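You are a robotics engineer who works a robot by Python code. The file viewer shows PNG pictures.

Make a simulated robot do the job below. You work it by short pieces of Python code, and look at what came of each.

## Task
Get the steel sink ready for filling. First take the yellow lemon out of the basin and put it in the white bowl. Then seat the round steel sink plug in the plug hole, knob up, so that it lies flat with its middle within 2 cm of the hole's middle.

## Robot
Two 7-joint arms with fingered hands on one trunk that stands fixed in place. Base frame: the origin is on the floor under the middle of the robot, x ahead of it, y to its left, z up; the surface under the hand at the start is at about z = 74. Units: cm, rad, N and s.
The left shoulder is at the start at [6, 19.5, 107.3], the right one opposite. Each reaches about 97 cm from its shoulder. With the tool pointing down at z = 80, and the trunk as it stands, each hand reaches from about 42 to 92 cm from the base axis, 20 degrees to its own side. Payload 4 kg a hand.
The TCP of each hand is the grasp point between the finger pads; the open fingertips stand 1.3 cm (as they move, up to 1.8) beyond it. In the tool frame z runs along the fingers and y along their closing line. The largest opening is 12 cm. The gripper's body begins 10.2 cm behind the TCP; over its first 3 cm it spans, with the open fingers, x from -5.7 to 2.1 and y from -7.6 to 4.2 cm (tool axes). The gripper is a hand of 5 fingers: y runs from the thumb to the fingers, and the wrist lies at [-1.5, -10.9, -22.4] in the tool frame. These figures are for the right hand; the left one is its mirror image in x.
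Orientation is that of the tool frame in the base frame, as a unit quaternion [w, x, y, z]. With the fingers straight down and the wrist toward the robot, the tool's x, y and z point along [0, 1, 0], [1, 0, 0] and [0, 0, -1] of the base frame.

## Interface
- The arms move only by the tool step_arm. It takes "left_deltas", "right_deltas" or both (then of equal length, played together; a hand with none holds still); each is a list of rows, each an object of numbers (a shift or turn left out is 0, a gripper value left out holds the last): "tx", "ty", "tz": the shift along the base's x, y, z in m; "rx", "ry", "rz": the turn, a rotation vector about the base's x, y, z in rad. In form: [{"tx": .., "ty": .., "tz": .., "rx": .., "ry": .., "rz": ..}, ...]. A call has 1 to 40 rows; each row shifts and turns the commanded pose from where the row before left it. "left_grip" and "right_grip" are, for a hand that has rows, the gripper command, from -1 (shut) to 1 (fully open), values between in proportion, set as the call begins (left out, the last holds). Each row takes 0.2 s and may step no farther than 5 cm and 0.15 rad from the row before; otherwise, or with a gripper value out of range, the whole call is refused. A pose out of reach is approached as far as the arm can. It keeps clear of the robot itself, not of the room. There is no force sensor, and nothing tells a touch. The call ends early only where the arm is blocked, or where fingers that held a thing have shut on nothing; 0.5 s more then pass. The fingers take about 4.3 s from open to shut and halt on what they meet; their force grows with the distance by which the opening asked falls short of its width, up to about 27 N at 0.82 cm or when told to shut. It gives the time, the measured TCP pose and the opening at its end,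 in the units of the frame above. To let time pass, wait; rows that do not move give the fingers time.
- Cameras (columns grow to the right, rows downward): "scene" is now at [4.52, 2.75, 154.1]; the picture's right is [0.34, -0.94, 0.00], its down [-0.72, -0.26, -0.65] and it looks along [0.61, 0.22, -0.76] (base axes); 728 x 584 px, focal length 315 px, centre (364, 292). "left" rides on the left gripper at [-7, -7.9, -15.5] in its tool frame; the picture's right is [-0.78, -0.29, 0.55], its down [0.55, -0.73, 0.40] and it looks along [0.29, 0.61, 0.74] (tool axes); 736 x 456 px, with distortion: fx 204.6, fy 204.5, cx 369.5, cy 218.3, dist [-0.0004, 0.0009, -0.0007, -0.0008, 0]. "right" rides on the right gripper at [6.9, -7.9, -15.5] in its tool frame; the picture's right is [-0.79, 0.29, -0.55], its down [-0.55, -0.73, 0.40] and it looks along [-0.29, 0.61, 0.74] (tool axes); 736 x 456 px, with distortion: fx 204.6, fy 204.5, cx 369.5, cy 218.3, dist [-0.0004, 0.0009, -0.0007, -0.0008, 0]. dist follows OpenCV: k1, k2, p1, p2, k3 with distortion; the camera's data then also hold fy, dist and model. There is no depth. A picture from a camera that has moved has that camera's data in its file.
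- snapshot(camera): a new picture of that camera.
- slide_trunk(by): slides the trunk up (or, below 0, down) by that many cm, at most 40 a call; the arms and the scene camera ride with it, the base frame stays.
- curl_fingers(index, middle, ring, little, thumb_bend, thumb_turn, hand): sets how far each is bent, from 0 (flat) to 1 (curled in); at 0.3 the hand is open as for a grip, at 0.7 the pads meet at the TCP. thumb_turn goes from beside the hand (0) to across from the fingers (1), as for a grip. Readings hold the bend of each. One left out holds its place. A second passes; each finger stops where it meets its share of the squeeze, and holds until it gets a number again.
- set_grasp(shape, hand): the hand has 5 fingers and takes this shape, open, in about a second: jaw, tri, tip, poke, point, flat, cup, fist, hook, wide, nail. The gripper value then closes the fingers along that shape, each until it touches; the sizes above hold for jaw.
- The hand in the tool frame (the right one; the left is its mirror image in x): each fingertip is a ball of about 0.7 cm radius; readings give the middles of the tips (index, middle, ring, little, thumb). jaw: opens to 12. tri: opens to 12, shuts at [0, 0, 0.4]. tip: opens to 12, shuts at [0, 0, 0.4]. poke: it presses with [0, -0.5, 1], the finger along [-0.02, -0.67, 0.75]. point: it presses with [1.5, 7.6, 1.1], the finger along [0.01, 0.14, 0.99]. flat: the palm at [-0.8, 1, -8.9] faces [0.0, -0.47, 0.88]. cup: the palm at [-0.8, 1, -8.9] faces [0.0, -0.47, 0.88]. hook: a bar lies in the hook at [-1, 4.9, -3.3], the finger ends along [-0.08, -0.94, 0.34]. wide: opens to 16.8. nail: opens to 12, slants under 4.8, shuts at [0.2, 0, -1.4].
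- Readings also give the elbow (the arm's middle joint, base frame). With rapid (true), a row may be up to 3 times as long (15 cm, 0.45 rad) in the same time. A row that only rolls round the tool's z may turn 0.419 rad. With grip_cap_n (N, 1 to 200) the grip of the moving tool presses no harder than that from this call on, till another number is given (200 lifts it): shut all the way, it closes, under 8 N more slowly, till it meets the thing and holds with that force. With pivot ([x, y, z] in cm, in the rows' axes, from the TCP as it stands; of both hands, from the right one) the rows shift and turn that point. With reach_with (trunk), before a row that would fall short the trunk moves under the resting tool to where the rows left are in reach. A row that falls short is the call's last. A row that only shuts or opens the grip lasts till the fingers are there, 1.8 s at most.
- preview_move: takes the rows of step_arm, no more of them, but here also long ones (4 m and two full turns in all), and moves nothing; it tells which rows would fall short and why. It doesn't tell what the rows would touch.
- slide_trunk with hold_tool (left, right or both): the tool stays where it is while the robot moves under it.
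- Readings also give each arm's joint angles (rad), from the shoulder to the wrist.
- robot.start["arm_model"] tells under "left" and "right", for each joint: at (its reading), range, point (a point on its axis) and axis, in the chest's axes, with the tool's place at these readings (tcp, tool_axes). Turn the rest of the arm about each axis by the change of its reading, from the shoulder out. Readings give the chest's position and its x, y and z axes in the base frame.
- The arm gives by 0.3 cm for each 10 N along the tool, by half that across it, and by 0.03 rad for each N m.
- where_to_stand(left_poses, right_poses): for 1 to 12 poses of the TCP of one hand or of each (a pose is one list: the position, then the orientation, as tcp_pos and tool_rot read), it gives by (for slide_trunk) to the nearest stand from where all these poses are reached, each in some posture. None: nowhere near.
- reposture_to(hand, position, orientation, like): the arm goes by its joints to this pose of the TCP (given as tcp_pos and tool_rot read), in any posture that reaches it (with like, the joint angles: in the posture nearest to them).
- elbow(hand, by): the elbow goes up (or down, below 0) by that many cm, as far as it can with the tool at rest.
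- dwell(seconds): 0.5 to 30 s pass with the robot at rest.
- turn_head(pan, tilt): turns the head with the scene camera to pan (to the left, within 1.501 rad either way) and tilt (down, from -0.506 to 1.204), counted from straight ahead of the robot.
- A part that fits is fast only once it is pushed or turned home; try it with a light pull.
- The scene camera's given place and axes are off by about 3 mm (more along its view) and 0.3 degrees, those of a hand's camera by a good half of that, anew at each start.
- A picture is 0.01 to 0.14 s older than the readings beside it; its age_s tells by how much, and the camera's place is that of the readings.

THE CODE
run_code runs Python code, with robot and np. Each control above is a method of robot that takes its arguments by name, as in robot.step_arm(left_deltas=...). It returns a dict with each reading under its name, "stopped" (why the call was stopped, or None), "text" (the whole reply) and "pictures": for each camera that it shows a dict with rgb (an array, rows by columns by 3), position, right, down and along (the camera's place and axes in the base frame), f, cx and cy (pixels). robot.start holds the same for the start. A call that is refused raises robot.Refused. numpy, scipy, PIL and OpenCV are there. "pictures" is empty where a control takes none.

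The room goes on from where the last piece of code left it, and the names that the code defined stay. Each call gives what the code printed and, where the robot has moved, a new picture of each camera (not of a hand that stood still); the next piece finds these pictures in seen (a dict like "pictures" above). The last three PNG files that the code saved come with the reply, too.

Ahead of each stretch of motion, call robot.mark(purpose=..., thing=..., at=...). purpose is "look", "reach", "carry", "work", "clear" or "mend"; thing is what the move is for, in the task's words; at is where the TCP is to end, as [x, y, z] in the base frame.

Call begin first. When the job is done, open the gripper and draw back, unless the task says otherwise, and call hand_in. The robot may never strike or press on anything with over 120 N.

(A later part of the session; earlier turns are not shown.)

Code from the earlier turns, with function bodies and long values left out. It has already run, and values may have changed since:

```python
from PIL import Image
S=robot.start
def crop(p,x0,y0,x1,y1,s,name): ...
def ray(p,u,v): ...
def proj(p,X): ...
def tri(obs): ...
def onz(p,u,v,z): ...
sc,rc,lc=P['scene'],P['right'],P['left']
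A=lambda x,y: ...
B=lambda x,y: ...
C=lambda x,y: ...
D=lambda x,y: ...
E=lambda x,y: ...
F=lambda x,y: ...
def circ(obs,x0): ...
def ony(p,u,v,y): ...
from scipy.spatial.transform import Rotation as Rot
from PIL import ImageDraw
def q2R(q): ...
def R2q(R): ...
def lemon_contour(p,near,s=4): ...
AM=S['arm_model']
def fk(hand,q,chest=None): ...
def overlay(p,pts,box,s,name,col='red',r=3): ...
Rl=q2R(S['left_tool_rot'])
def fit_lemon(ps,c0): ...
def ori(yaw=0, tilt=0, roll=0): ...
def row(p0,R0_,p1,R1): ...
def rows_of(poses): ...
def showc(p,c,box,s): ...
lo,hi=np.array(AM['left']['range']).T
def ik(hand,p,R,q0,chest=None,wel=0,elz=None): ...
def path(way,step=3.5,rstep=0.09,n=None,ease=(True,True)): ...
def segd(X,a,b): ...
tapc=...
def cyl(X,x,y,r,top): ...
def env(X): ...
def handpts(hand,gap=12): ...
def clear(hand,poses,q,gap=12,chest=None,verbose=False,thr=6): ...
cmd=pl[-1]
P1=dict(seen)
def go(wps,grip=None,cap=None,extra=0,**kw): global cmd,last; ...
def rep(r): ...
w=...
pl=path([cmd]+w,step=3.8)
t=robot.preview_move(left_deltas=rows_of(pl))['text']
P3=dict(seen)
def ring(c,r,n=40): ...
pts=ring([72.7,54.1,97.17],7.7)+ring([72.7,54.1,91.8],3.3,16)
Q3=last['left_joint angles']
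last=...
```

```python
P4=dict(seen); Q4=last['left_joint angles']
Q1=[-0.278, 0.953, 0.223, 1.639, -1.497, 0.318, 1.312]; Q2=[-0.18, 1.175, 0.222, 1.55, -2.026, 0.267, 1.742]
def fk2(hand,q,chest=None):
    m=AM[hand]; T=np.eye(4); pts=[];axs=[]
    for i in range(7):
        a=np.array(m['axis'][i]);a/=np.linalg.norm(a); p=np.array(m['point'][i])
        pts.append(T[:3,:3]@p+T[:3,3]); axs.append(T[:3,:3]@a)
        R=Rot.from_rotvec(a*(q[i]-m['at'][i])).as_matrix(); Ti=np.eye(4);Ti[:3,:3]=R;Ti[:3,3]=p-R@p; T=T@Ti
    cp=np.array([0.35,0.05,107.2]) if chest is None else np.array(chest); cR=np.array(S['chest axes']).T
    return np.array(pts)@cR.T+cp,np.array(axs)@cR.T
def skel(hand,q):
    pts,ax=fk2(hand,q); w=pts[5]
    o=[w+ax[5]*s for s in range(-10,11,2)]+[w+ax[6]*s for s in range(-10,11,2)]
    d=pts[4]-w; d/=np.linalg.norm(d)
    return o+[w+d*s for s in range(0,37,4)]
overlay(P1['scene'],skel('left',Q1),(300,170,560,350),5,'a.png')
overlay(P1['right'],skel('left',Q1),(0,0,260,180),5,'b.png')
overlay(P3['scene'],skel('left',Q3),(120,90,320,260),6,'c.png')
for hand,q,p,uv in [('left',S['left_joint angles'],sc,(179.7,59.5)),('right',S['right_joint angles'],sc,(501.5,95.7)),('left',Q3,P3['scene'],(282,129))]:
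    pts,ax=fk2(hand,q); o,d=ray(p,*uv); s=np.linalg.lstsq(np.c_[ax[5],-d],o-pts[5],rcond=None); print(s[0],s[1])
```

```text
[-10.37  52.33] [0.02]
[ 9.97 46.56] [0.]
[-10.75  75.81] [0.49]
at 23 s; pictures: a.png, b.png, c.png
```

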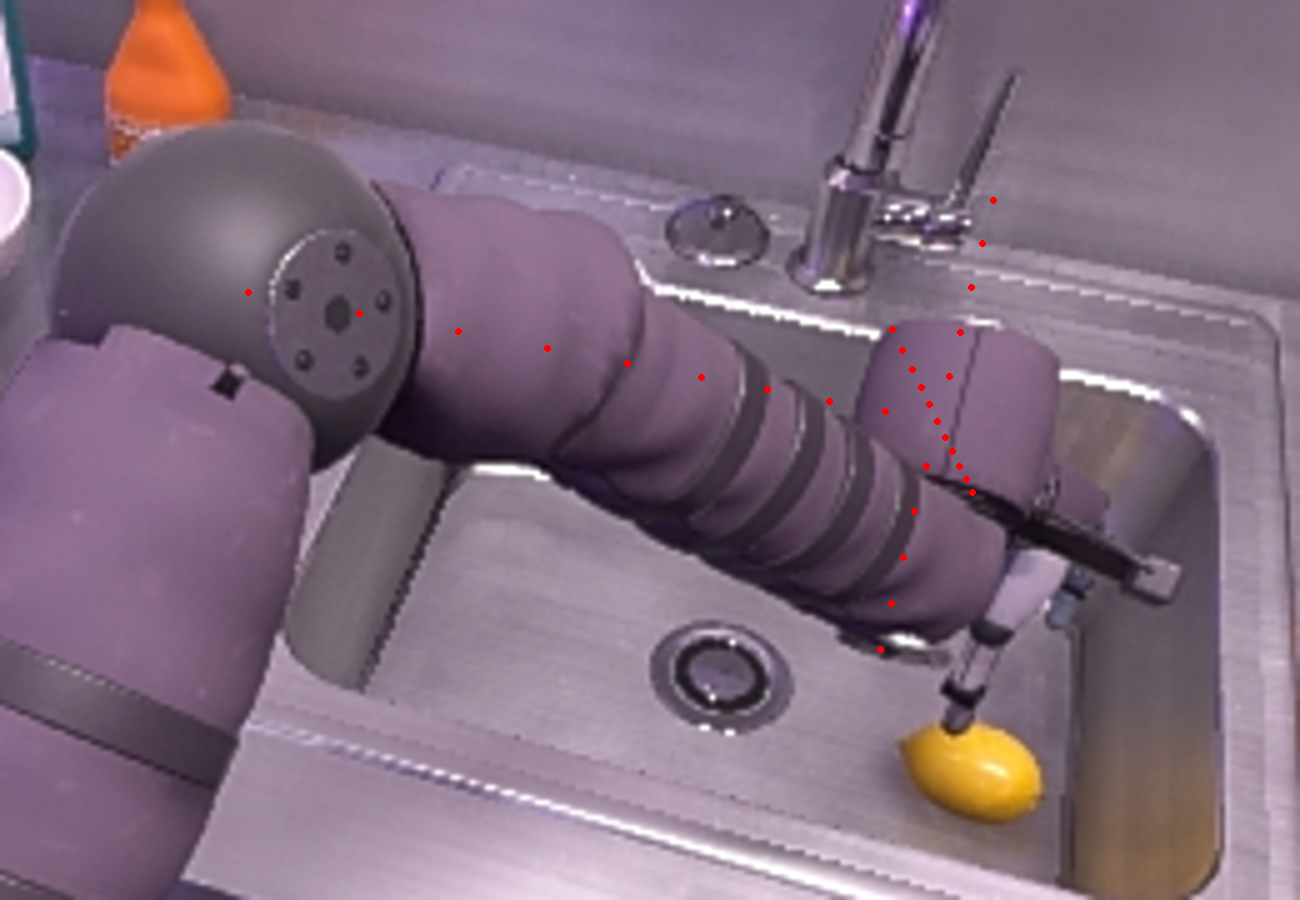

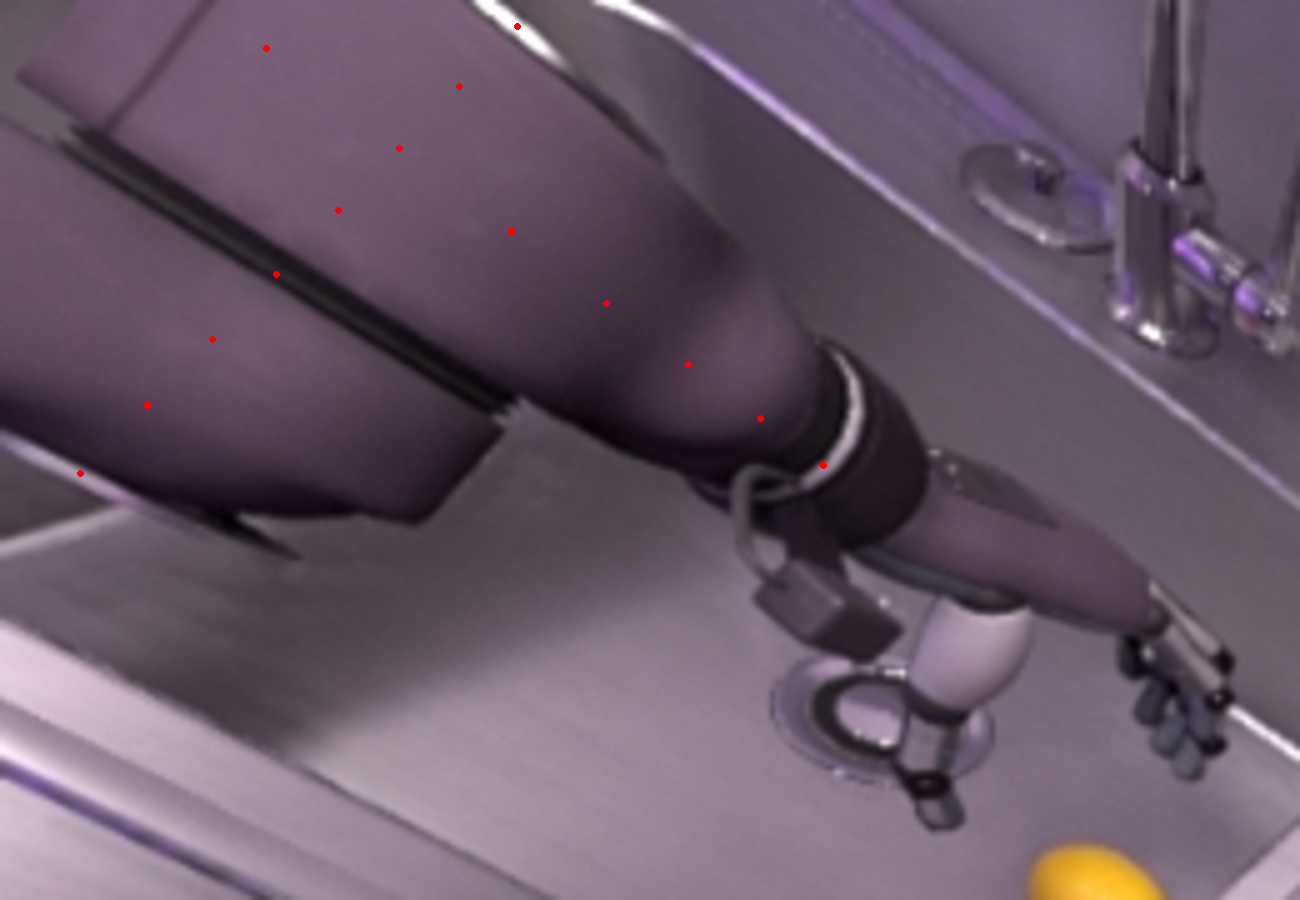

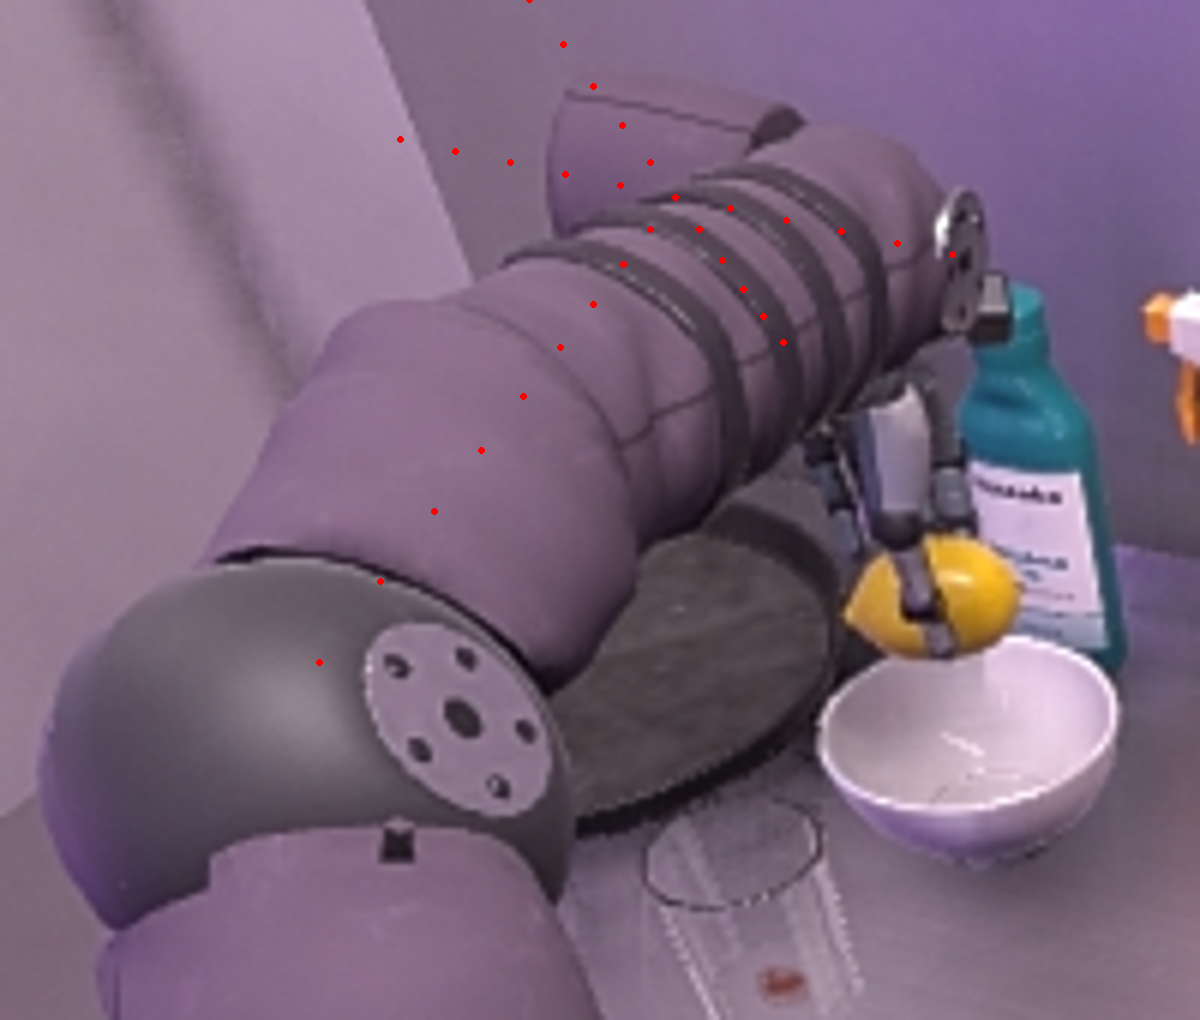

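```python
pts0,ax0=fk2('left',S['left_joint angles'])
SH=pts0[1].copy()
Wt=np.array([1.5,-10.9,-22.4]); Ht=np.array([0,0.6,0.8])
def armpts(w,fd,a,h):
    # fd: unit from the wrist back along the forearm; a: unit toward the side plate; h: hand axis
    X=[w+6*a,w+7.5*a,w+5.8*a+4*fd,w+5.3*a+8*fd,w+3.5*a+14*fd,w+.5*a+20*fd,w+26*fd,w+34*fd,w,w-3*h,w+4*h,w+8*h]
    r=[5,3.9,4.8,4.8,5.2,5.5,6,6.8,5,5,4.3,3.6]
    return np.array(X),np.array(r),['fore']*8+['wrist']*4
def handpts2(gap):
    N,X,r=handpts('left',gap); k=[i for i,n in enumerate(N) if n in('palm','cam','thumb') or (n in('fing','tip') and X[i,0]<0)]
    return [N[i] for i in k],X[k],r[k]
def arm_from_q(q,dz=0):
    pts,ax=fk2('left',q,[0.35,0.05,107.2+dz]); fd=pts[4]-pts[5]; fd/=np.linalg.norm(fd)
    return armpts(pts[5],fd,-ax[5],-ax[6])
def swivel(q):
    pts,ax=fk2('left',q); u=pts[5]-pts[1]; d=np.linalg.norm(u);u/=d; up=np.array([0,0,1])-u*u[2]; up/=np.linalg.norm(up); lf=np.cross(up,u); e=pts[3]-pts[1]
    fd=pts[4]-pts[5]; fd/=np.linalg.norm(fd)
    return d,np.degrees(np.arctan2(e@lf,e@up)),np.degrees(np.arccos(-fd@u))
for q in (S['left_joint angles'],Q1,Q2,Q3,Q4):
    X,r,N=arm_from_q(q); print(np.array(swivel(q)),{k:round(float((v-r).min()),1) for k,v in env(X).items() if (v-r).min()<8})
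tab=[]
for e in np.linspace(.3,2.4,40):
    q=list(Q4);q[3]=e; s=swivel(q); tab.append((s[0],s[2]))
tab=np.array(tab)[::-1]
hN,hX,hr=handpts2(3.5)
def quick(p,R,sw=25,dz=0,flip=False,keys=('tap','sink','wall')):
    w=p+R@Wt; h=R@Ht; u=w-(SH+[0,0,dz]); d=np.linalg.norm(u); u/=d
    up=np.array([0,0,1])-u*u[2]; up/=np.linalg.norm(up); lf=np.cross(up,u); e=up*np.cos(np.radians(sw))+lf*np.sin(np.radians(sw))
    b=np.radians(np.interp(d,tab[:,0],tab[:,1])); fd=-u*np.cos(b)+e*np.sin(b)
    a=np.cross(fd,h); bend=np.linalg.norm(a); a/=bend
    if flip:a=-a
    X,r,N=armpts(w,fd,a,h); k=[i for i,n in enumerate(hN) if n in('palm','cam')]
    X=np.r_[X,hX[k]@R.T+p]; r=np.r_[r,hr[k]]
    E_=env(X); return min((E_[k]-r).min() for k in keys),d,bend,a
pts,ax=fk2('left',Q4); print(-ax[5],quick(np.array(cmd[0]),cmd[1],sw=swivel(Q4)[1])[3])
K=np.array([93.9,7.4,93.2]); H=np.array([72.3,-.2,76.6])
for tilt,roll in [(25,0),(30,0),(35,0),(40,0),(20,20),(20,30),(15,35),(10,35),(10,40),(10,45),(0,40),(0,45),(0,50),(0,55),(0,60),(0,30),(0,20),(0,0)]:
    o=[]
    for dz in (0,9):
      for flip in (False,True):
        c=[(quick(K,ori(y,tilt,roll),25,dz,flip),y) for y in range(-50,80,4)]; c=[(round(x[0],1),y) for x,y in c if x[1]<70]
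        c2=[(round(quick(H,ori(y,tilt,roll),28,dz,flip)[0],1),y) for y in range(-80,60,6)]
        o.append(f"dz{dz} f{int(flip)} pick {max(c)[0] if c else None}@{max(c)[1] if c else ''} put {max(c2)[0]}@{max(c2)[1]}")
    print(tilt,roll,' | '.join(o))
```

```text
[54.7  22.89 45.39] {}
[58.58 28.03 36.11] {}
[59.99 35.83 34.76] {'sink': 0.7}
[66.96 20.79 24.97] {}
[65.23 19.45 27.99] {}
[ 0.09 -0.97 -0.22] [ 0.34 -0.94 -0.03]
25 0 dz0 f0 pick 3.0@-18 put 0.9@-50 | dz0 f1 pick 5.1@-18 put 2.1@52 | dz9 f0 pick 4.3@-6 put 0.6@-50 | dz9 f1 pick 4.9@-14 put 2.1@52
30 0 dz0 f0 pick 5.8@-26 put -1.0@-38 | dz0 f1 pick 5.7@-26 put 0.6@52 | dz9 f0 pick 5.6@-22 put -1.0@-38 | dz9 f1 pick 5.6@-22 put 0.6@52
35 0 dz0 f0 pick 6.4@-30 put -2.3@-38 | dz0 f1 pick 6.0@-22 put -0.5@52 | dz9 f0 pick 6.2@-26 put -2.2@-38 | dz9 f1 pick 6.1@-26 put -0.5@52
40 0 dz0 f0 pick 6.2@-18 put -3.1@-38 | dz0 f1 pick 6.2@-18 put -1.6@52 | dz9 f0 pick 6.2@-18 put -3.1@-38 | dz9 f1 pick 6.2@-18 put -1.6@52
20 20 dz0 f0 pick 3.0@18 put 0.3@-26 | dz0 f1 pick 5.0@6 put -0.1@-32 | dz9 f0 pick 4.5@18 put -0.1@-32 | dz9 f1 pick 4.7@10 put -0.1@-32
20 30 dz0 f0 pick 6.0@6 put -1.9@-8 | dz0 f1 pick 6.0@10 put -1.4@-20 | dz9 f0 pick 6.0@10 put -1.9@-8 | dz9 f1 pick 6.0@10 put -1.2@-20
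15 35 dz0 f0 pick 5.7@14 put -1.6@-14 | dz0 f1 pick 5.7@22 put -1.1@-2 | dz9 f0 pick 5.7@22 put -1.7@4 | dz9 f1 pick 5.7@22 put -1.0@-14
10 35 dz0 f0 pick 3.3@34 put -0.1@-14 | dz0 f1 pick 5.8@30 put 0.1@4 | dz9 f0 pick 4.7@34 put -0.1@-14 | dz9 f1 pick 5.8@30 put 0.1@4
10 40 dz0 f0 pick 5.2@38 put -1.7@10 | dz0 f1 pick 5.2@38 put -0.9@4 | dz9 f0 pick 5.2@38 put -1.7@10 | dz9 f1 pick 5.2@38 put -1.0@4
10 45 dz0 f0 pick 4.5@42 put -2.7@10 | dz0 f1 pick 4.5@42 put -1.9@10 | dz9 f0 pick 4.5@42 put -2.6@10 | dz9 f1 pick 4.4@38 put -2.0@10
0 40 dz0 f0 pick 2.0@38 put 1.5@-2 | dz0 f1 pick 5.3@42 put 1.7@10 | dz9 f0 pick 2.4@42 put 0.9@-2 | dz9 f1 pick 5.3@42 put 1.4@10
0 45 dz0 f0 pick 4.4@30 put -0.5@-2 | dz0 f1 pick 4.5@46 put -0.1@10 | dz9 f0 pick 4.5@46 put -0.8@-2 | dz9 f1 pick 4.5@46 put -0.1@10
0 50 dz0 f0 pick 3.8@50 put -2.3@-2 | dz0 f1 pick 3.8@50 put -1.2@16 | dz9 f0 pick 3.8@50 put -2.5@16 | dz9 f1 pick 3.8@50 put -1.3@16
0 55 dz0 f0 pick 3.3@58 put -3.3@22 | dz0 f1 pick 3.2@54 put -2.7@4 | dz9 f0 pick 3.3@58 put -3.3@22 | dz9 f1 pick 3.1@50 put -2.3@4
0 60 dz0 f0 pick 2.9@66 put -4.0@22 | dz0 f1 pick 2.5@54 put -3.4@10 | dz9 f0 pick 2.9@66 put -3.9@22 | dz9 f1 pick 2.3@50 put -3.2@10
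0 30 dz0 f0 pick None@ put 5.9@-2 | dz0 f1 pick None@ put 5.0@4 | dz9 f0 pick None@ put 4.9@-8 | dz9 f1 pick None@ put 5.0@4
0 20 dz0 f0 pick None@ put 8.1@-14 | dz0 f1 pick None@ put 7.3@-2 | dz9 f0 pick None@ put 7.6@-14 | dz9 f1 pick None@ put 7.8@-8
0 0 dz0 f0 pick None@ put 7.8@-38 | dz0 f1 pick None@ put 8.1@-26 | dz9 f0 pick None@ put 7.8@-38 | dz9 f1 pick None@ put 7.9@-32
at 23 s; pictures: none, as the robot has not moved
```

```python
mL=AM['left']; AX=np.array(mL['axis']);AX/=np.linalg.norm(AX,axis=1)[:,None]; PT=np.array(mL['point']); AT=np.array(mL['at'])
KK=[np.array([[0,-a[2],a[1]],[a[2],0,-a[0]],[-a[1],a[0],0]]) for a in AX]; cR=np.array(S['chest axes']).T
def FK(q,dz=0):
    R=cR.copy(); t=np.array([0.35,0.05,107.15+dz]); pts=np.zeros((7,3));axs=np.zeros((7,3))
    for i in range(7):
        pts[i]=R@PT[i]+t; axs[i]=R@AX[i]; th=q[i]-AT[i]
        Ri=np.eye(3)+np.sin(th)*KK[i]+(1-np.cos(th))*KK[i]@KK[i]
        t=t+R@(PT[i]-Ri@PT[i]); R=R@Ri
    return R@np.array(mL['tcp'])+t,R@np.array(mL['tool_axes']).T,pts,axs
def swv(pts,ax):
    u=pts[5]-6.2*ax[5]-pts[1];u/=np.linalg.norm(u); up=np.array([0,0,1])-u*u[2]; up/=np.linalg.norm(up); lf=np.cross(up,u)
    return np.degrees(np.arctan2(-ax[3]@up,ax[3]@lf))
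def IK(p,R,q,dz=0,sw=None,it=40):
    q=np.array(q,float)
    for _ in range(it):
        t,Rt,pts,ax=FK(q,dz); e=np.r_[p-t,30*Rot.from_matrix(R@Rt.T).as_rotvec()]
        J=np.r_[np.cross(ax,t-pts).T,30*ax.T]
        if sw is not None:
            s0=swv(pts,ax); g=np.zeros(7)
            for i in range(4):
                q2=q.copy();q2[i]+=1e-4; g[i]=(swv(*FK(q2,dz)[2:])-s0)/1e-4
            J=np.r_[J,[g*.2]]; e=np.r_[e,(sw-s0)*.2]
        if np.linalg.norm(e)<.01:break
        dq=J.T@np.linalg.solve(J@J.T+2*np.eye(len(e)),e); dq*=min(1,.4/np.abs(dq).max()); q=np.clip(q+dq,lo,hi); q[3]=max(q[3],.3)
    return q,np.linalg.norm(e[:6])
def body(q,dz=0,fing=False):
    t,R,pts,ax=FK(q,dz); w=pts[5];a=-ax[5];fd=ax[4];h=-ax[6]; f=w+6.2*a
    X=[f-.3*a,f+1.2*a]+[f+s*fd for s in (4,8,12,16,20,25,30,35)]+[w,w-3*h,w+4*h,w+8*h]
    r=[4.9,3.9,4.7,4.7,4.9,5,5.2,5.6,6,6.8,5,5,4.3,3.6]; N=['fore']*10+['wrist']*4
    k=[i for i,n in enumerate(hN) if fing or n in('palm','cam')]
    return np.r_[X,hX[k]@R.T+t],np.r_[r,hr[k]],N+[hN[i] for i in k]
def clr(q,dz=0,keys=('tap','sink','wall'),fing=False):
    X,r,N=body(q,dz,fing);E_=env(X); return min((round(float((E_[k]-r).min()),1),k,N[(E_[k]-r).argmin()]) for k in keys)
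for q in (S['left_joint angles'],Q1,Q2,Q3,Q4): print(round(swv(*FK(q)[2:])),clr(q),FK(q)[0])
def drawbody(p,q,box,s,name,dz=0):
    x0,y0,x1,y1=box
    im=Image.fromarray(p['rgb'][y0:y1,x0:x1]).resize(((x1-x0)*s,(y1-y0)*s),Image.BICUBIC); d=ImageDraw.Draw(im)
    X,r,N=body(q,dz); X=np.r_[X,tapc]; r=np.r_[r,[1.3]*len(tapc)]
    for c,rr in zip(X,r):
        v=c-p['position'];v/=np.linalg.norm(v); e1=np.cross(v,[0,0,1]);e1/=np.linalg.norm(e1);e2=np.cross(v,e1)
        if v@p['along']<.3: continue
        uv=proj(p,[c+rr*(np.cos(a)*e1+np.sin(a)*e2) for a in np.linspace(0,6.29,30)])
        d.line([((u+.5-x0)*s,(v+.5-y0)*s) for u,v in uv],fill='lime')
    im.save(name)
drawbody(P1['scene'],Q1,(300,100,560,350),4,'a.png'); drawbody(P1['right'],Q1,(0,0,280,180),4,'b.png'); drawbody(rc,Q4,(280,80,440,250),5,'c.png')
import time; t0=time.time()
for tilt,roll in [(20,0),(25,0),(30,0),(20,20),(15,30),(10,30),(10,35),(10,40),(0,35),(0,40),(0,45),(0,50),(0,30),(0,20)]:
    o=[]
    for dz in (0,9):
        c=[];c2=[];q=np.array([-.2,1.1,.3,.7,-.6,.5,.3]);q2=np.array(Q2)
        for y in range(-36+int(roll*1.1),10+int(roll*1.3),5):
            q,e=IK(K,ori(y,tilt,roll),q,dz,25)
            if e<.05 and q[3]>.5: c.append((clr(q,dz),y,round(q[3],2)))
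        for y in range(-60,40,10):
            q2,e=IK(H,ori(y,tilt,roll),q2,dz,30)
            if e<.05: c2.append((clr(q2,dz),y,q2[4:].round(1)))
        o.append(f"dz{dz} pick {max(c) if c else None} put {max(c2,key=lambda x:x[0]) if c2 else None}")
    print(tilt,roll,'\n      '.join(o))
print(time.time()-t0)
```

```text
26 (34.3, 'sink', 'palm') [ 48.2   47.45 118.71]
29 (8.7, 'tap', 'wrist') [ 67.46 -13.77  87.05]
32 (0.8, 'sink', 'fore') [ 67.66 -15.53  76.86]
30 (20.1, 'sink', 'palm') [ 72.52  53.86 104.66]
27 (17.7, 'sink', 'palm') [ 71.78  52.9  102.14]
20 0 dz0 pick ((2.2, 'tap', 'fore'), -6, np.float64(0.78)) put ((2.5, 'sink', 'fore'), -40, array([-0.4, -0.3, -0.3]))
      dz9 pick ((4.3, 'tap', 'palm'), -6, np.float64(0.78)) put ((2.3, 'sink', 'fore'), -40, array([-0.5, -0.4, -0.3]))
25 0 dz0 pick ((4.7, 'tap', 'cam'), -11, np.float64(0.93)) put ((0.7, 'sink', 'fore'), -50, array([-1. , -0.5,  0. ]))
      dz9 pick ((4.7, 'tap', 'cam'), -11, np.float64(0.74)) put ((0.9, 'sink', 'fore'), -50, array([-1. , -0.5, -0. ]))
30 0 dz0 pick ((5.8, 'tap', 'palm'), -26, np.float64(0.53)) put ((-0.7, 'sink', 'wrist'), -50, array([-1. , -0.6,  0. ]))
      dz9 pick ((5.6, 'tap', 'palm'), -21, np.float64(0.53)) put ((-0.7, 'sink', 'wrist'), -50, array([-1. , -0.6, -0. ]))
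20 20 dz0 pick ((5.0, 'tap', 'cam'), 6, np.float64(0.9)) put ((1.2, 'sink', 'fore'), -20, array([-0.5, -0.4,  0.1]))
      dz9 pick ((5.1, 'tap', 'cam'), 6, np.float64(0.75)) put ((1.1, 'sink', 'fore'), -20, array([-0.6, -0.5,  0.1]))
15 30 dz0 pick ((5.9, 'tap', 'cam'), 17, np.float64(0.93)) put ((1.3, 'sink', 'fore'), -10, array([-0.5, -0.4,  0.3]))
      dz9 pick ((5.9, 'tap', 'cam'), 17, np.float64(0.79)) put ((-0.6, 'sink', 'wrist'), 0, array([-0.2, -0.6,  0.1]))
10 30 dz0 pick ((4.7, 'tap', 'fore'), 27, np.float64(0.88)) put ((2.7, 'sink', 'wrist'), -10, array([-0.5, -0.3,  0.4]))
      dz9 pick None put ((2.7, 'sink', 'wrist'), -10, array([-0.6, -0.4,  0.4]))
10 35 dz0 pick ((5.8, 'sink', 'palm'), 32, np.float64(0.98)) put ((1.1, 'sink', 'wrist'), 0, array([-0.2, -0.4,  0.3]))
      dz9 pick ((5.8, 'sink', 'palm'), 32, np.float64(0.91)) put ((1.1, 'sink', 'wrist'), 0, array([-0.4, -0.5,  0.3]))
10 40 dz0 pick ((5.2, 'sink', 'palm'), 28, np.float64(0.99)) put ((0.6, 'sink', 'fore'), 0, array([-0.5, -0.4,  0.5]))
      dz9 pick ((5.2, 'sink', 'palm'), 38, np.float64(0.95)) put None
0 35 dz0 pick None put ((4.1, 'sink', 'wrist'), 0, array([-0.2, -0.1,  0.3]))
      dz9 pick None put ((4.1, 'sink', 'wrist'), 0, array([-0.4, -0.2,  0.5]))
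0 40 dz0 pick ((4.8, 'tap', 'fore'), 38, np.float64(0.88)) put ((2.0, 'sink', 'wrist'), 10, array([ 0.1, -0.3,  0.2]))
      dz9 pick None put ((2.0, 'sink', 'wrist'), 10, array([-0.2, -0.4,  0.4]))
0 45 dz0 pick ((4.5, 'sink', 'palm'), 43, np.float64(1.02)) put ((1.1, 'sink', 'wrist'), 10, array([-0.2, -0.4,  0.6]))
      dz9 pick ((4.5, 'sink', 'palm'), 43, np.float64(0.94)) put ((1.1, 'sink', 'wrist'), 10, array([-0.4, -0.4,  0.6]))
0 50 dz0 pick ((3.8, 'sink', 'palm'), 49, np.float64(1.09)) put ((0.4, 'sink', 'fore'), 10, array([-0.4, -0.4,  0.8]))
      dz9 pick ((3.7, 'sink', 'palm'), 29, np.float64(0.66)) put None
0 30 dz0 pick None put ((4.6, 'sink', 'wrist'), -10, array([-0.9, -0.1,  0.8]))
      dz9 pick None put ((5.7, 'sink', 'wrist'), 0, array([ 0.1, -0.1, -0. ]))
0 20 dz0 pick None put ((3.3, 'sink', 'fore'), -10, array([-2.8,  0. ,  2.5]))
      dz9 pick None put ((7.0, 'sink', 'wrist'), 0, array([ 1.9, -0.1, -2. ]))
8.681288242340088
at 23 s; pictures: a.png, b.png, c.png
```

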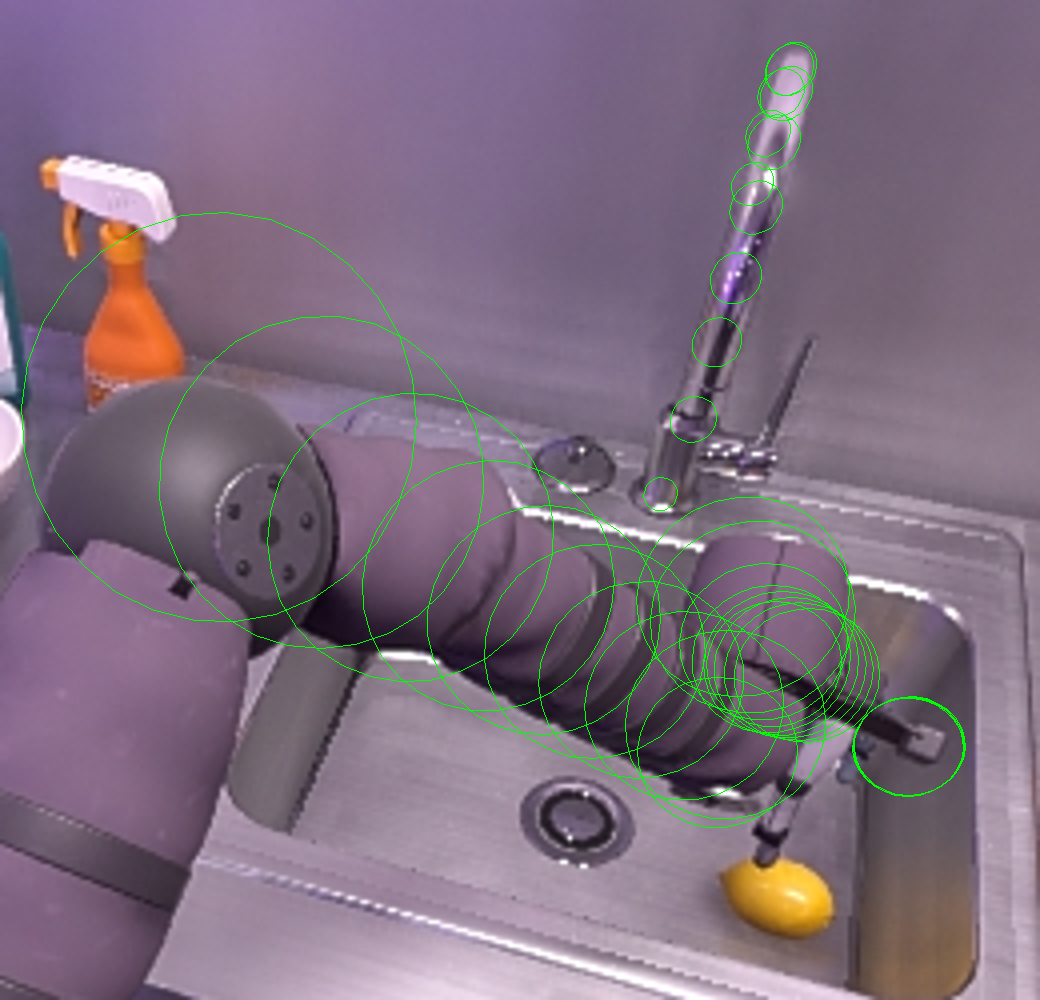

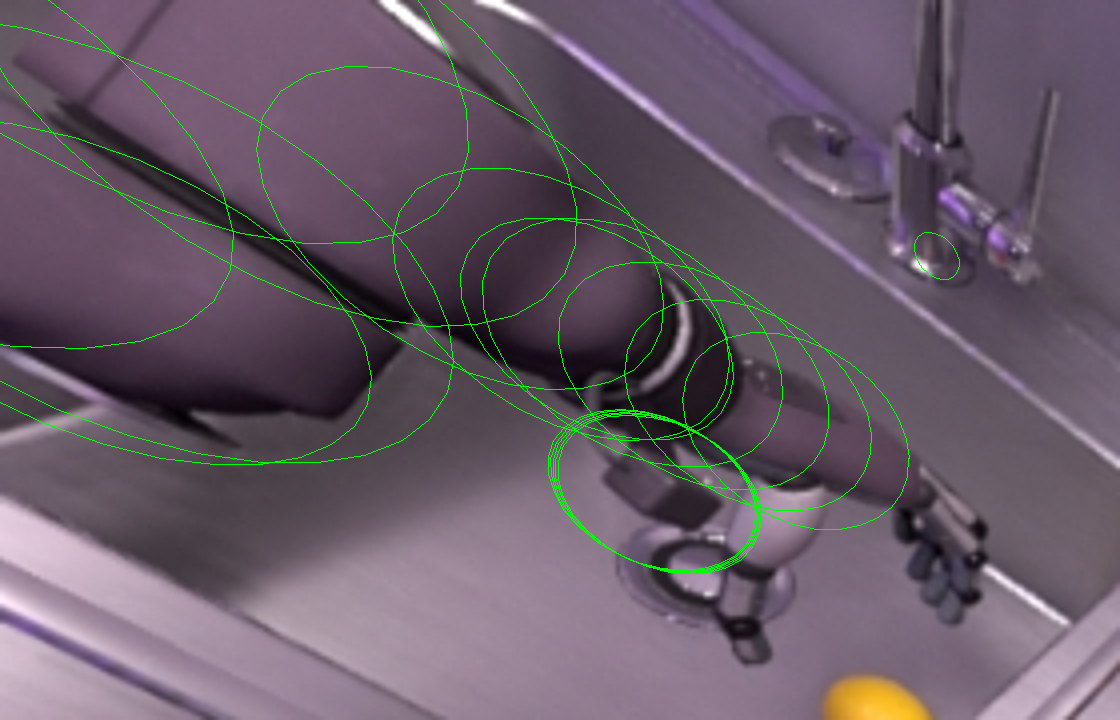

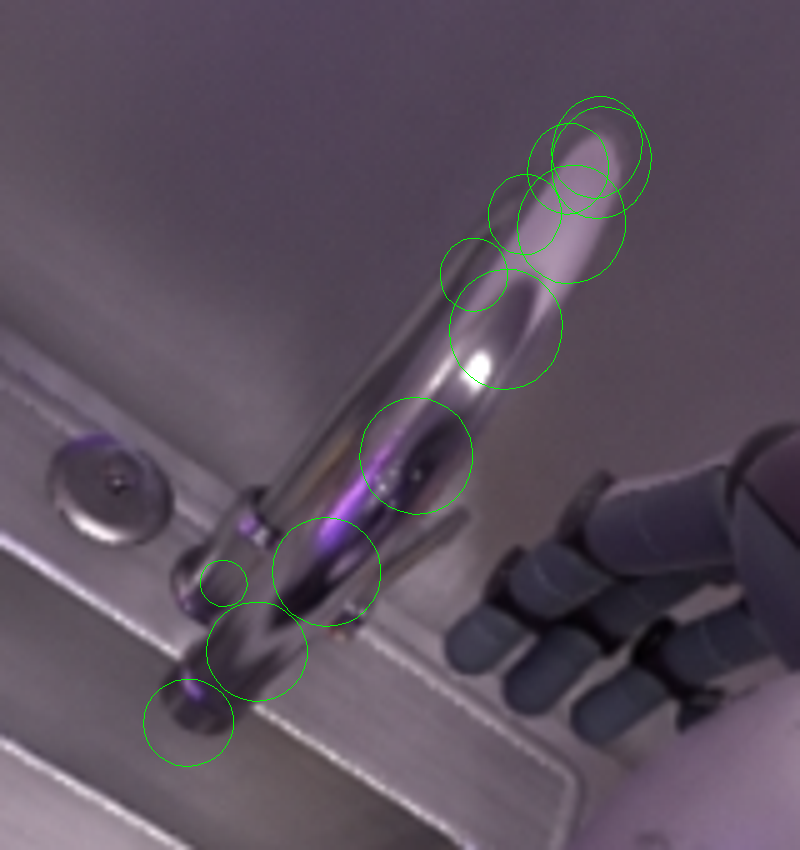

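```python
for yaw,tilt,roll in [(-4,14,0),(-4,17,0),(-6,20,0),(-8,23,0),(-11,25,0),(15,15,20),(27,10,30),(32,10,35),(38,5,35),(40,0,35),(40,0,40),(43,0,45)]:
    R=ori(yaw,tilt,roll)
    w=[cmd,([72,35,104],ori((25+yaw)/2,tilt/2,roll/2)),([84,14,99],R),([91,8.5,96],R),(K,R)]
    print(yaw,tilt,roll,robot.preview_move(left_deltas=rows_of(w))['text'].split('\n')[0])
```

```text
-4 14 0 left hand would fall short: row 4 (row 4: the arm is stretched; short by 0.6 cm and 0.0 rad; no clear posture reaches the last pose from here; it does with the tool turned by [-0.035, -0.524, 0.0] rad about the base axes; with reach_with the robot looks for a place from which the rows are in reach)
-4 17 0 every row is in reach
-6 20 0 every row is in reach
-8 23 0 every row is in reach
-11 25 0 every row is in reach
15 15 20 every row is in reach
27 10 30 every row is in reach
32 10 35 every row is in reach
38 5 35 every row is in reach
40 0 35 every row is in reach
40 0 40 every row is in reach
43 0 45 every row is in reach
at 23 s; pictures: scene
```

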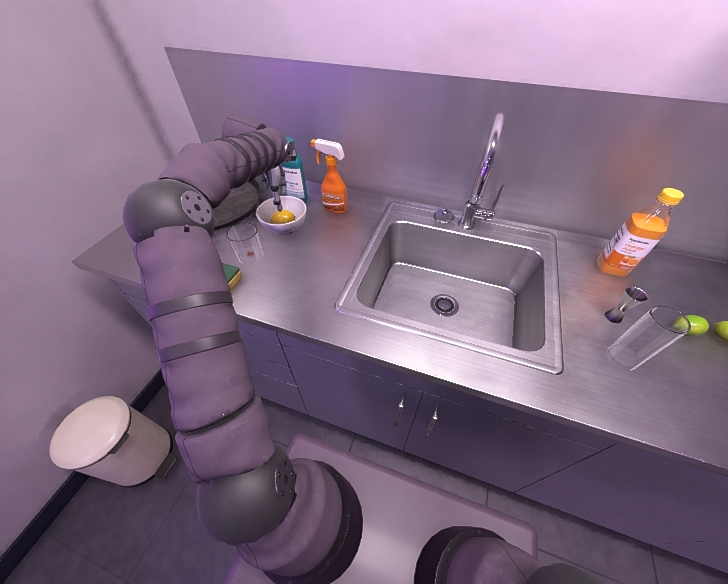

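```python
ALL=('tap','sink','wall','glass','spray','teal')
def sweep(pl,q,sw=None,dz=0,every=1):
    q=np.array(q)
    for i,(p,R) in enumerate(pl):
        q,e=IK(np.array(p),R,q,dz,sw)
        if i%every==0 or i==len(pl)-1: print(i,np.array(p),q,round(e,2),round(swv(*FK(q,dz)[2:])),clr(q,dz,('tap',),True),clr(q,dz,('sink',)),clr(q,dz,ALL[2:],True))
    return q
RG=ori(35,2,38)
w=[([72,42,104],ori(27,0,11)),([77,27,102.5],ori(31,1,24)),([84.5,15.5,99.3],ori(34,2,34))]
pl=path([cmd]+w,step=3.5)
q=sweep(pl,Q4,26,every=2)
for sw in (15,26,40):
    print(sw); sweep(path([w[-1],([91.5,9,97],RG),([93.6,7.6,95.3],RG),(K,RG)],step=2),q,sw,every=2)
print(robot.preview_move(left_deltas=rows_of(pl))['text'])
def camat(p,R):
    c=dict(lc); c['position']=np.array(p)+R@[-7,-7.9,-15.5]
    for k in('right','down','along'): c[k]=R@Rl.T@lc[k]
    return c
print(proj(camat(*w[-1]),K))
```

```text
0 [ 71.8  53.  102. ] [ 0.42  0.6   0.18  1.19 -0.68  0.67  0.42] 0.0 26 (39.9, 'tap', 'fore') (17.5, 'sink', 'palm') (7.5, 'teal', 'fing')
2 [ 71.82  50.13 102.79] [ 0.39  0.56  0.18  1.26 -0.68  0.65  0.49] 0.0 26 (37.7, 'tap', 'cam') (18.2, 'sink', 'palm') (7.7, 'spray', 'fing')
4 [ 71.94  43.99 103.91] [ 0.33  0.49  0.19  1.4  -0.71  0.6   0.66] 0.0 26 (33.0, 'tap', 'cam') (19.1, 'sink', 'palm') (5.0, 'spray', 'fing')
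6 [ 72.72  37.52 103.82] [ 0.28  0.45  0.19  1.53 -0.8   0.51  0.89] 0.0 26 (28.0, 'tap', 'cam') (18.7, 'sink', 'palm') (4.5, 'spray', 'fing')
8 [ 74.98  31.42 103.15] [ 0.21  0.48  0.19  1.59 -0.95  0.44  1.17] 0.0 26 (22.8, 'tap', 'cam') (17.6, 'sink', 'palm') (5.7, 'spray', 'fing')
10 [ 77.71  25.53 102.25] [ 0.15  0.55  0.18  1.61 -1.16  0.37  1.49] 0.0 26 (17.7, 'tap', 'cam') (16.2, 'sink', 'palm') (9.0, 'spray', 'fing')
12 [ 81.    20.05 100.88] [ 0.1   0.64  0.16  1.57 -1.41  0.32  1.83] 0.0 26 (12.9, 'tap', 'cam') (14.2, 'sink', 'palm') (11.4, 'spray', 'palm')
14 [83.89 16.23 99.58] [ 0.07  0.74  0.15  1.5  -1.57  0.31  2.04] 0.01 26 (9.7, 'tap', 'cam') (12.6, 'sink', 'palm') (12.6, 'wall', 'fing')
15 [84.5 15.5 99.3] [ 0.06  0.76  0.15  1.48 -1.6   0.3   2.07] 0.0 26 (9.1, 'tap', 'cam') (12.2, 'sink', 'palm') (12.0, 'wall', 'fing')
15
0 [84.5 15.5 99.3] [-0.13  0.76 -0.13  1.47 -1.42  0.18  2.04] 0.01 15 (9.1, 'tap', 'cam') (12.2, 'sink', 'palm') (12.0, 'wall', 'fing')
2 [85.72 14.18 99.21] [-0.14  0.8  -0.12  1.42 -1.4   0.18  2.04] 0.01 15 (8.3, 'tap', 'cam') (12.1, 'sink', 'palm') (10.9, 'wall', 'fing')
4 [88.38 11.59 98.46] [-0.16  0.91 -0.11  1.29 -1.32  0.2   2.  ] 0.01 15 (7.1, 'tap', 'cam') (11.5, 'sink', 'palm') (8.3, 'wall', 'fing')
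6 [91.25  9.19 97.13] [-0.18  1.04 -0.1   1.09 -1.09  0.25  1.8 ] 0.0 15 (5.7, 'tap', 'thumb') (9.6, 'sink', 'palm') (5.5, 'wall', 'fing')
8 [93.69  7.54 94.98] [-0.2   1.2  -0.09  0.82 -0.84  0.33  1.56] 0.01 15 (2.9, 'tap', 'fore') (7.3, 'sink', 'palm') (3.1, 'wall', 'fing')
10 [93.9  7.4 93.2] [-0.18  1.24 -0.09  0.81 -0.88  0.31  1.59] 0.01 15 (2.9, 'tap', 'thumb') (5.5, 'sink', 'palm') (2.9, 'wall', 'fing')
26
0 [84.5 15.5 99.3] [ 0.06  0.76  0.15  1.48 -1.6   0.3   2.07] 0.0 26 (9.1, 'tap', 'cam') (12.2, 'sink', 'palm') (12.0, 'wall', 'fing')
2 [85.72 14.18 99.21] [ 0.04  0.8   0.14  1.42 -1.59  0.3   2.08] 0.0 26 (8.3, 'tap', 'cam') (12.1, 'sink', 'palm') (10.9, 'wall', 'fing')
4 [88.38 11.59 98.46] [-0.    0.9   0.13  1.3  -1.55  0.31  2.08] 0.01 26 (7.1, 'tap', 'cam') (11.5, 'sink', 'palm') (8.3, 'wall', 'fing')
6 [91.25  9.19 97.13] [-0.05  1.03  0.12  1.11 -1.4   0.33  1.95] 0.01 26 (5.7, 'tap', 'thumb') (9.6, 'sink', 'palm') (5.5, 'wall', 'fing')
8 [93.69  7.54 94.98] [-0.1   1.18  0.12  0.88 -1.19  0.37  1.74] 0.01 26 (3.1, 'tap', 'thumb') (7.3, 'sink', 'palm') (3.1, 'wall', 'fing')
10 [93.9  7.4 93.2] [-0.09  1.22  0.11  0.86 -1.23  0.35  1.77] 0.01 26 (2.9, 'tap', 'thumb') (5.5, 'sink', 'palm') (2.9, 'wall', 'fing')
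40
0 [84.5 15.5 99.3] [ 0.27  0.82  0.48  1.47 -1.74  0.47  2.03] 0.0 40 (9.1, 'tap', 'cam') (12.2, 'sink', 'palm') (12.0, 'wall', 'fing')
2 [85.72 14.18 99.21] [ 0.24  0.85  0.47  1.42 -1.74  0.47  2.04] 0.0 40 (8.3, 'tap', 'cam') (12.1, 'sink', 'palm') (10.9, 'wall', 'fing')
4 [88.38 11.59 98.46] [ 0.17  0.95  0.44  1.3  -1.72  0.46  2.05] 0.0 40 (7.1, 'tap', 'cam') (11.5, 'sink', 'palm') (8.3, 'wall', 'fing')
6 [91.25  9.19 97.13] [ 0.09  1.06  0.4   1.11 -1.63  0.46  1.97] 0.0 40 (5.7, 'tap', 'thumb') (9.6, 'sink', 'palm') (5.5, 'wall', 'fing')
8 [93.69  7.54 94.98] [ 0.02  1.2   0.38  0.89 -1.49  0.46  1.82] 0.0 40 (3.1, 'tap', 'thumb') (7.3, 'sink', 'palm') (3.1, 'wall', 'fing')
10 [93.9  7.4 93.2] [ 0.03  1.23  0.37  0.88 -1.52  0.45  1.84] 0.0 40 (2.9, 'tap', 'thumb') (5.5, 'sink', 'palm') (2.9, 'wall', 'fing')
every row is in reach
left fingertips at the last pose, as now bent (base frame): [[88.2, 17.2, 99.6], [87.4, 18.4, 98.7], [86.6, 19.8, 98.1], [85.6, 21.6, 98.5], [81.0, 13.1, 99.1]]
[[455.61 241.91]]
at 23 s; pictures: scene
```

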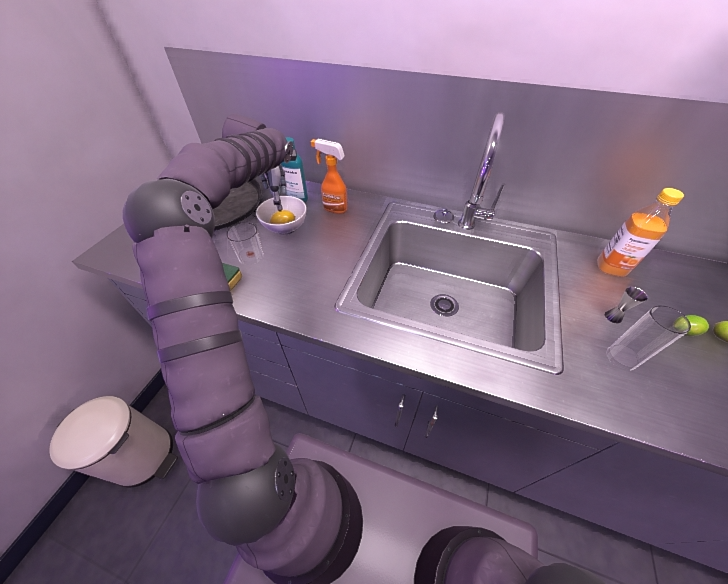

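```python
robot.mark(purpose="reach",thing="round steel sink plug",at=[93.9,7.4,93.1])
last=robot.set_grasp(shape='tip',hand='left'); rep(last)
w=[([70.8,42,104],ori(27,0,11)),([76,27,102.5],ori(31,1,24)),([85.5,14.5,99],ori(34,2,35))]
go(w,grip=-0.25,step=3.5)
```

```text
stopped
  None
  |
  time_s=23.6
  left_tcp_pos=[71.8, 53.09, 102.14]
  left_tool_rot=[0.014, 0.537, 0.843, -0.008]
  left_finger_gap=11.82
  left_shape=tip
  left_bend=[0.3, 0.91, 0.93, 0.92, 0.31, 0.98]
  left_fingertips=[[0.06, 6.72, 0.5], [0.93, -0.8, -5.28], [2.45, -1.02, -6.27], [3.82, -1.11, -6.68], [-0.13, -6.42, 0.16]]
  left_joint angles=[0.44, 0.597, 0.211, 1.196, -0.703, 0.67, 0.428]
  left_elbow=[27.1, 37.3, 129.84]
  chest position=[0.18, 0.05, 107.29]
stopped
  None
  |
  time_s=27.2
  left_tcp_pos=[85.24, 14.55, 99.08]
  left_tool_rot=[0.272, 0.452, 0.84, -0.124]
  left_finger_gap=4.54
  left_shape=tip
  left_bend=[0.55, 0.93, 0.95, 0.96, 0.55, 1.0]
  left_fingertips=[[0.02, 3.04, 0.56], [0.96, -0.7, -5.61], [2.38, -0.97, -6.46], [3.69, -1.01, -7.25], [-0.01, -3.2, 0.37]]
  left_joint angles=[-0.3, 0.831, -0.333, 1.408, -0.974, 0.113, 1.737]
  left_elbow=[33.39, 19.87, 129.71]
  left joints allow a turn about the tool's z of=[1.745, -1.047]
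  chest position=[0.15, -0.06, 107.31]
at 27 s; pictures: scene, left
```

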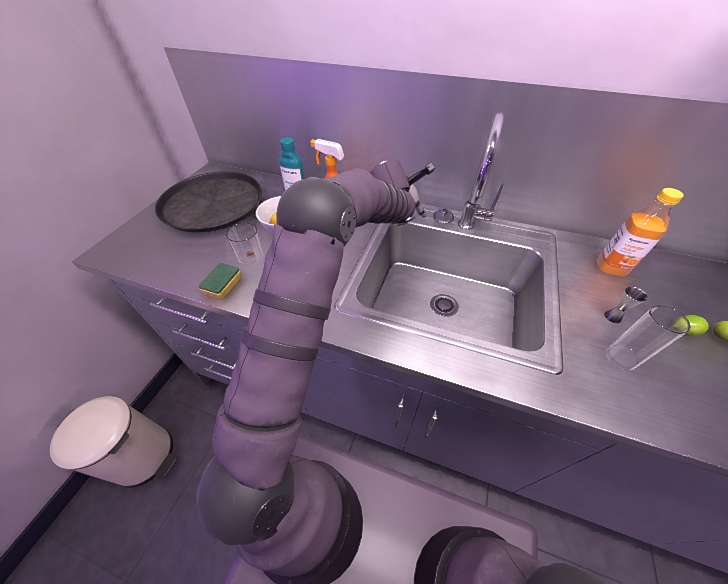

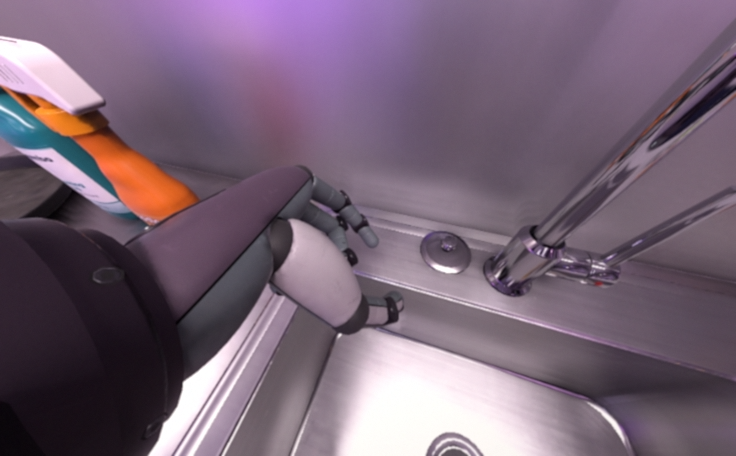

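```python
def avg(cam,n=6):
    ps=[robot.snapshot(camera=cam)['pictures'][cam] for _ in range(n)]
    p=dict(ps[-1]); p['rgb']=np.mean([x['rgb'] for x in ps],0).round().astype(np.uint8); return p
P5={k:avg(k,4) for k in('left','right','scene')}; Q5=last['left_joint angles']
def crop2(p,box,s,name=None,gain=True):
    x0,y0,x1,y1=box; a=p['rgb'][y0:y1,x0:x1].astype(float)
    if gain:
        l,h=np.percentile(a,[.5,98]); a=np.clip((a-l)/(h-l),0,1)**.9*255
    im=Image.fromarray(a.astype(np.uint8)).resize(((x1-x0)*s,(y1-y0)*s),Image.LANCZOS)
    if name: im.save(name)
    return im
crop2(P5['left'],(410,220,480,285),14,'a.png')
crop2(P5['right'],(180,15,240,60),16,'b.png')
crop2(P5['scene'],(425,200,465,232),24,'c.png')
print(P5['left']['position'],swv(*FK(Q5)[2:]))
```

```text
[ 76.47  12.25 115.63] 6.073963975762725
at 27 s; pictures: a.png, b.png, c.png
```

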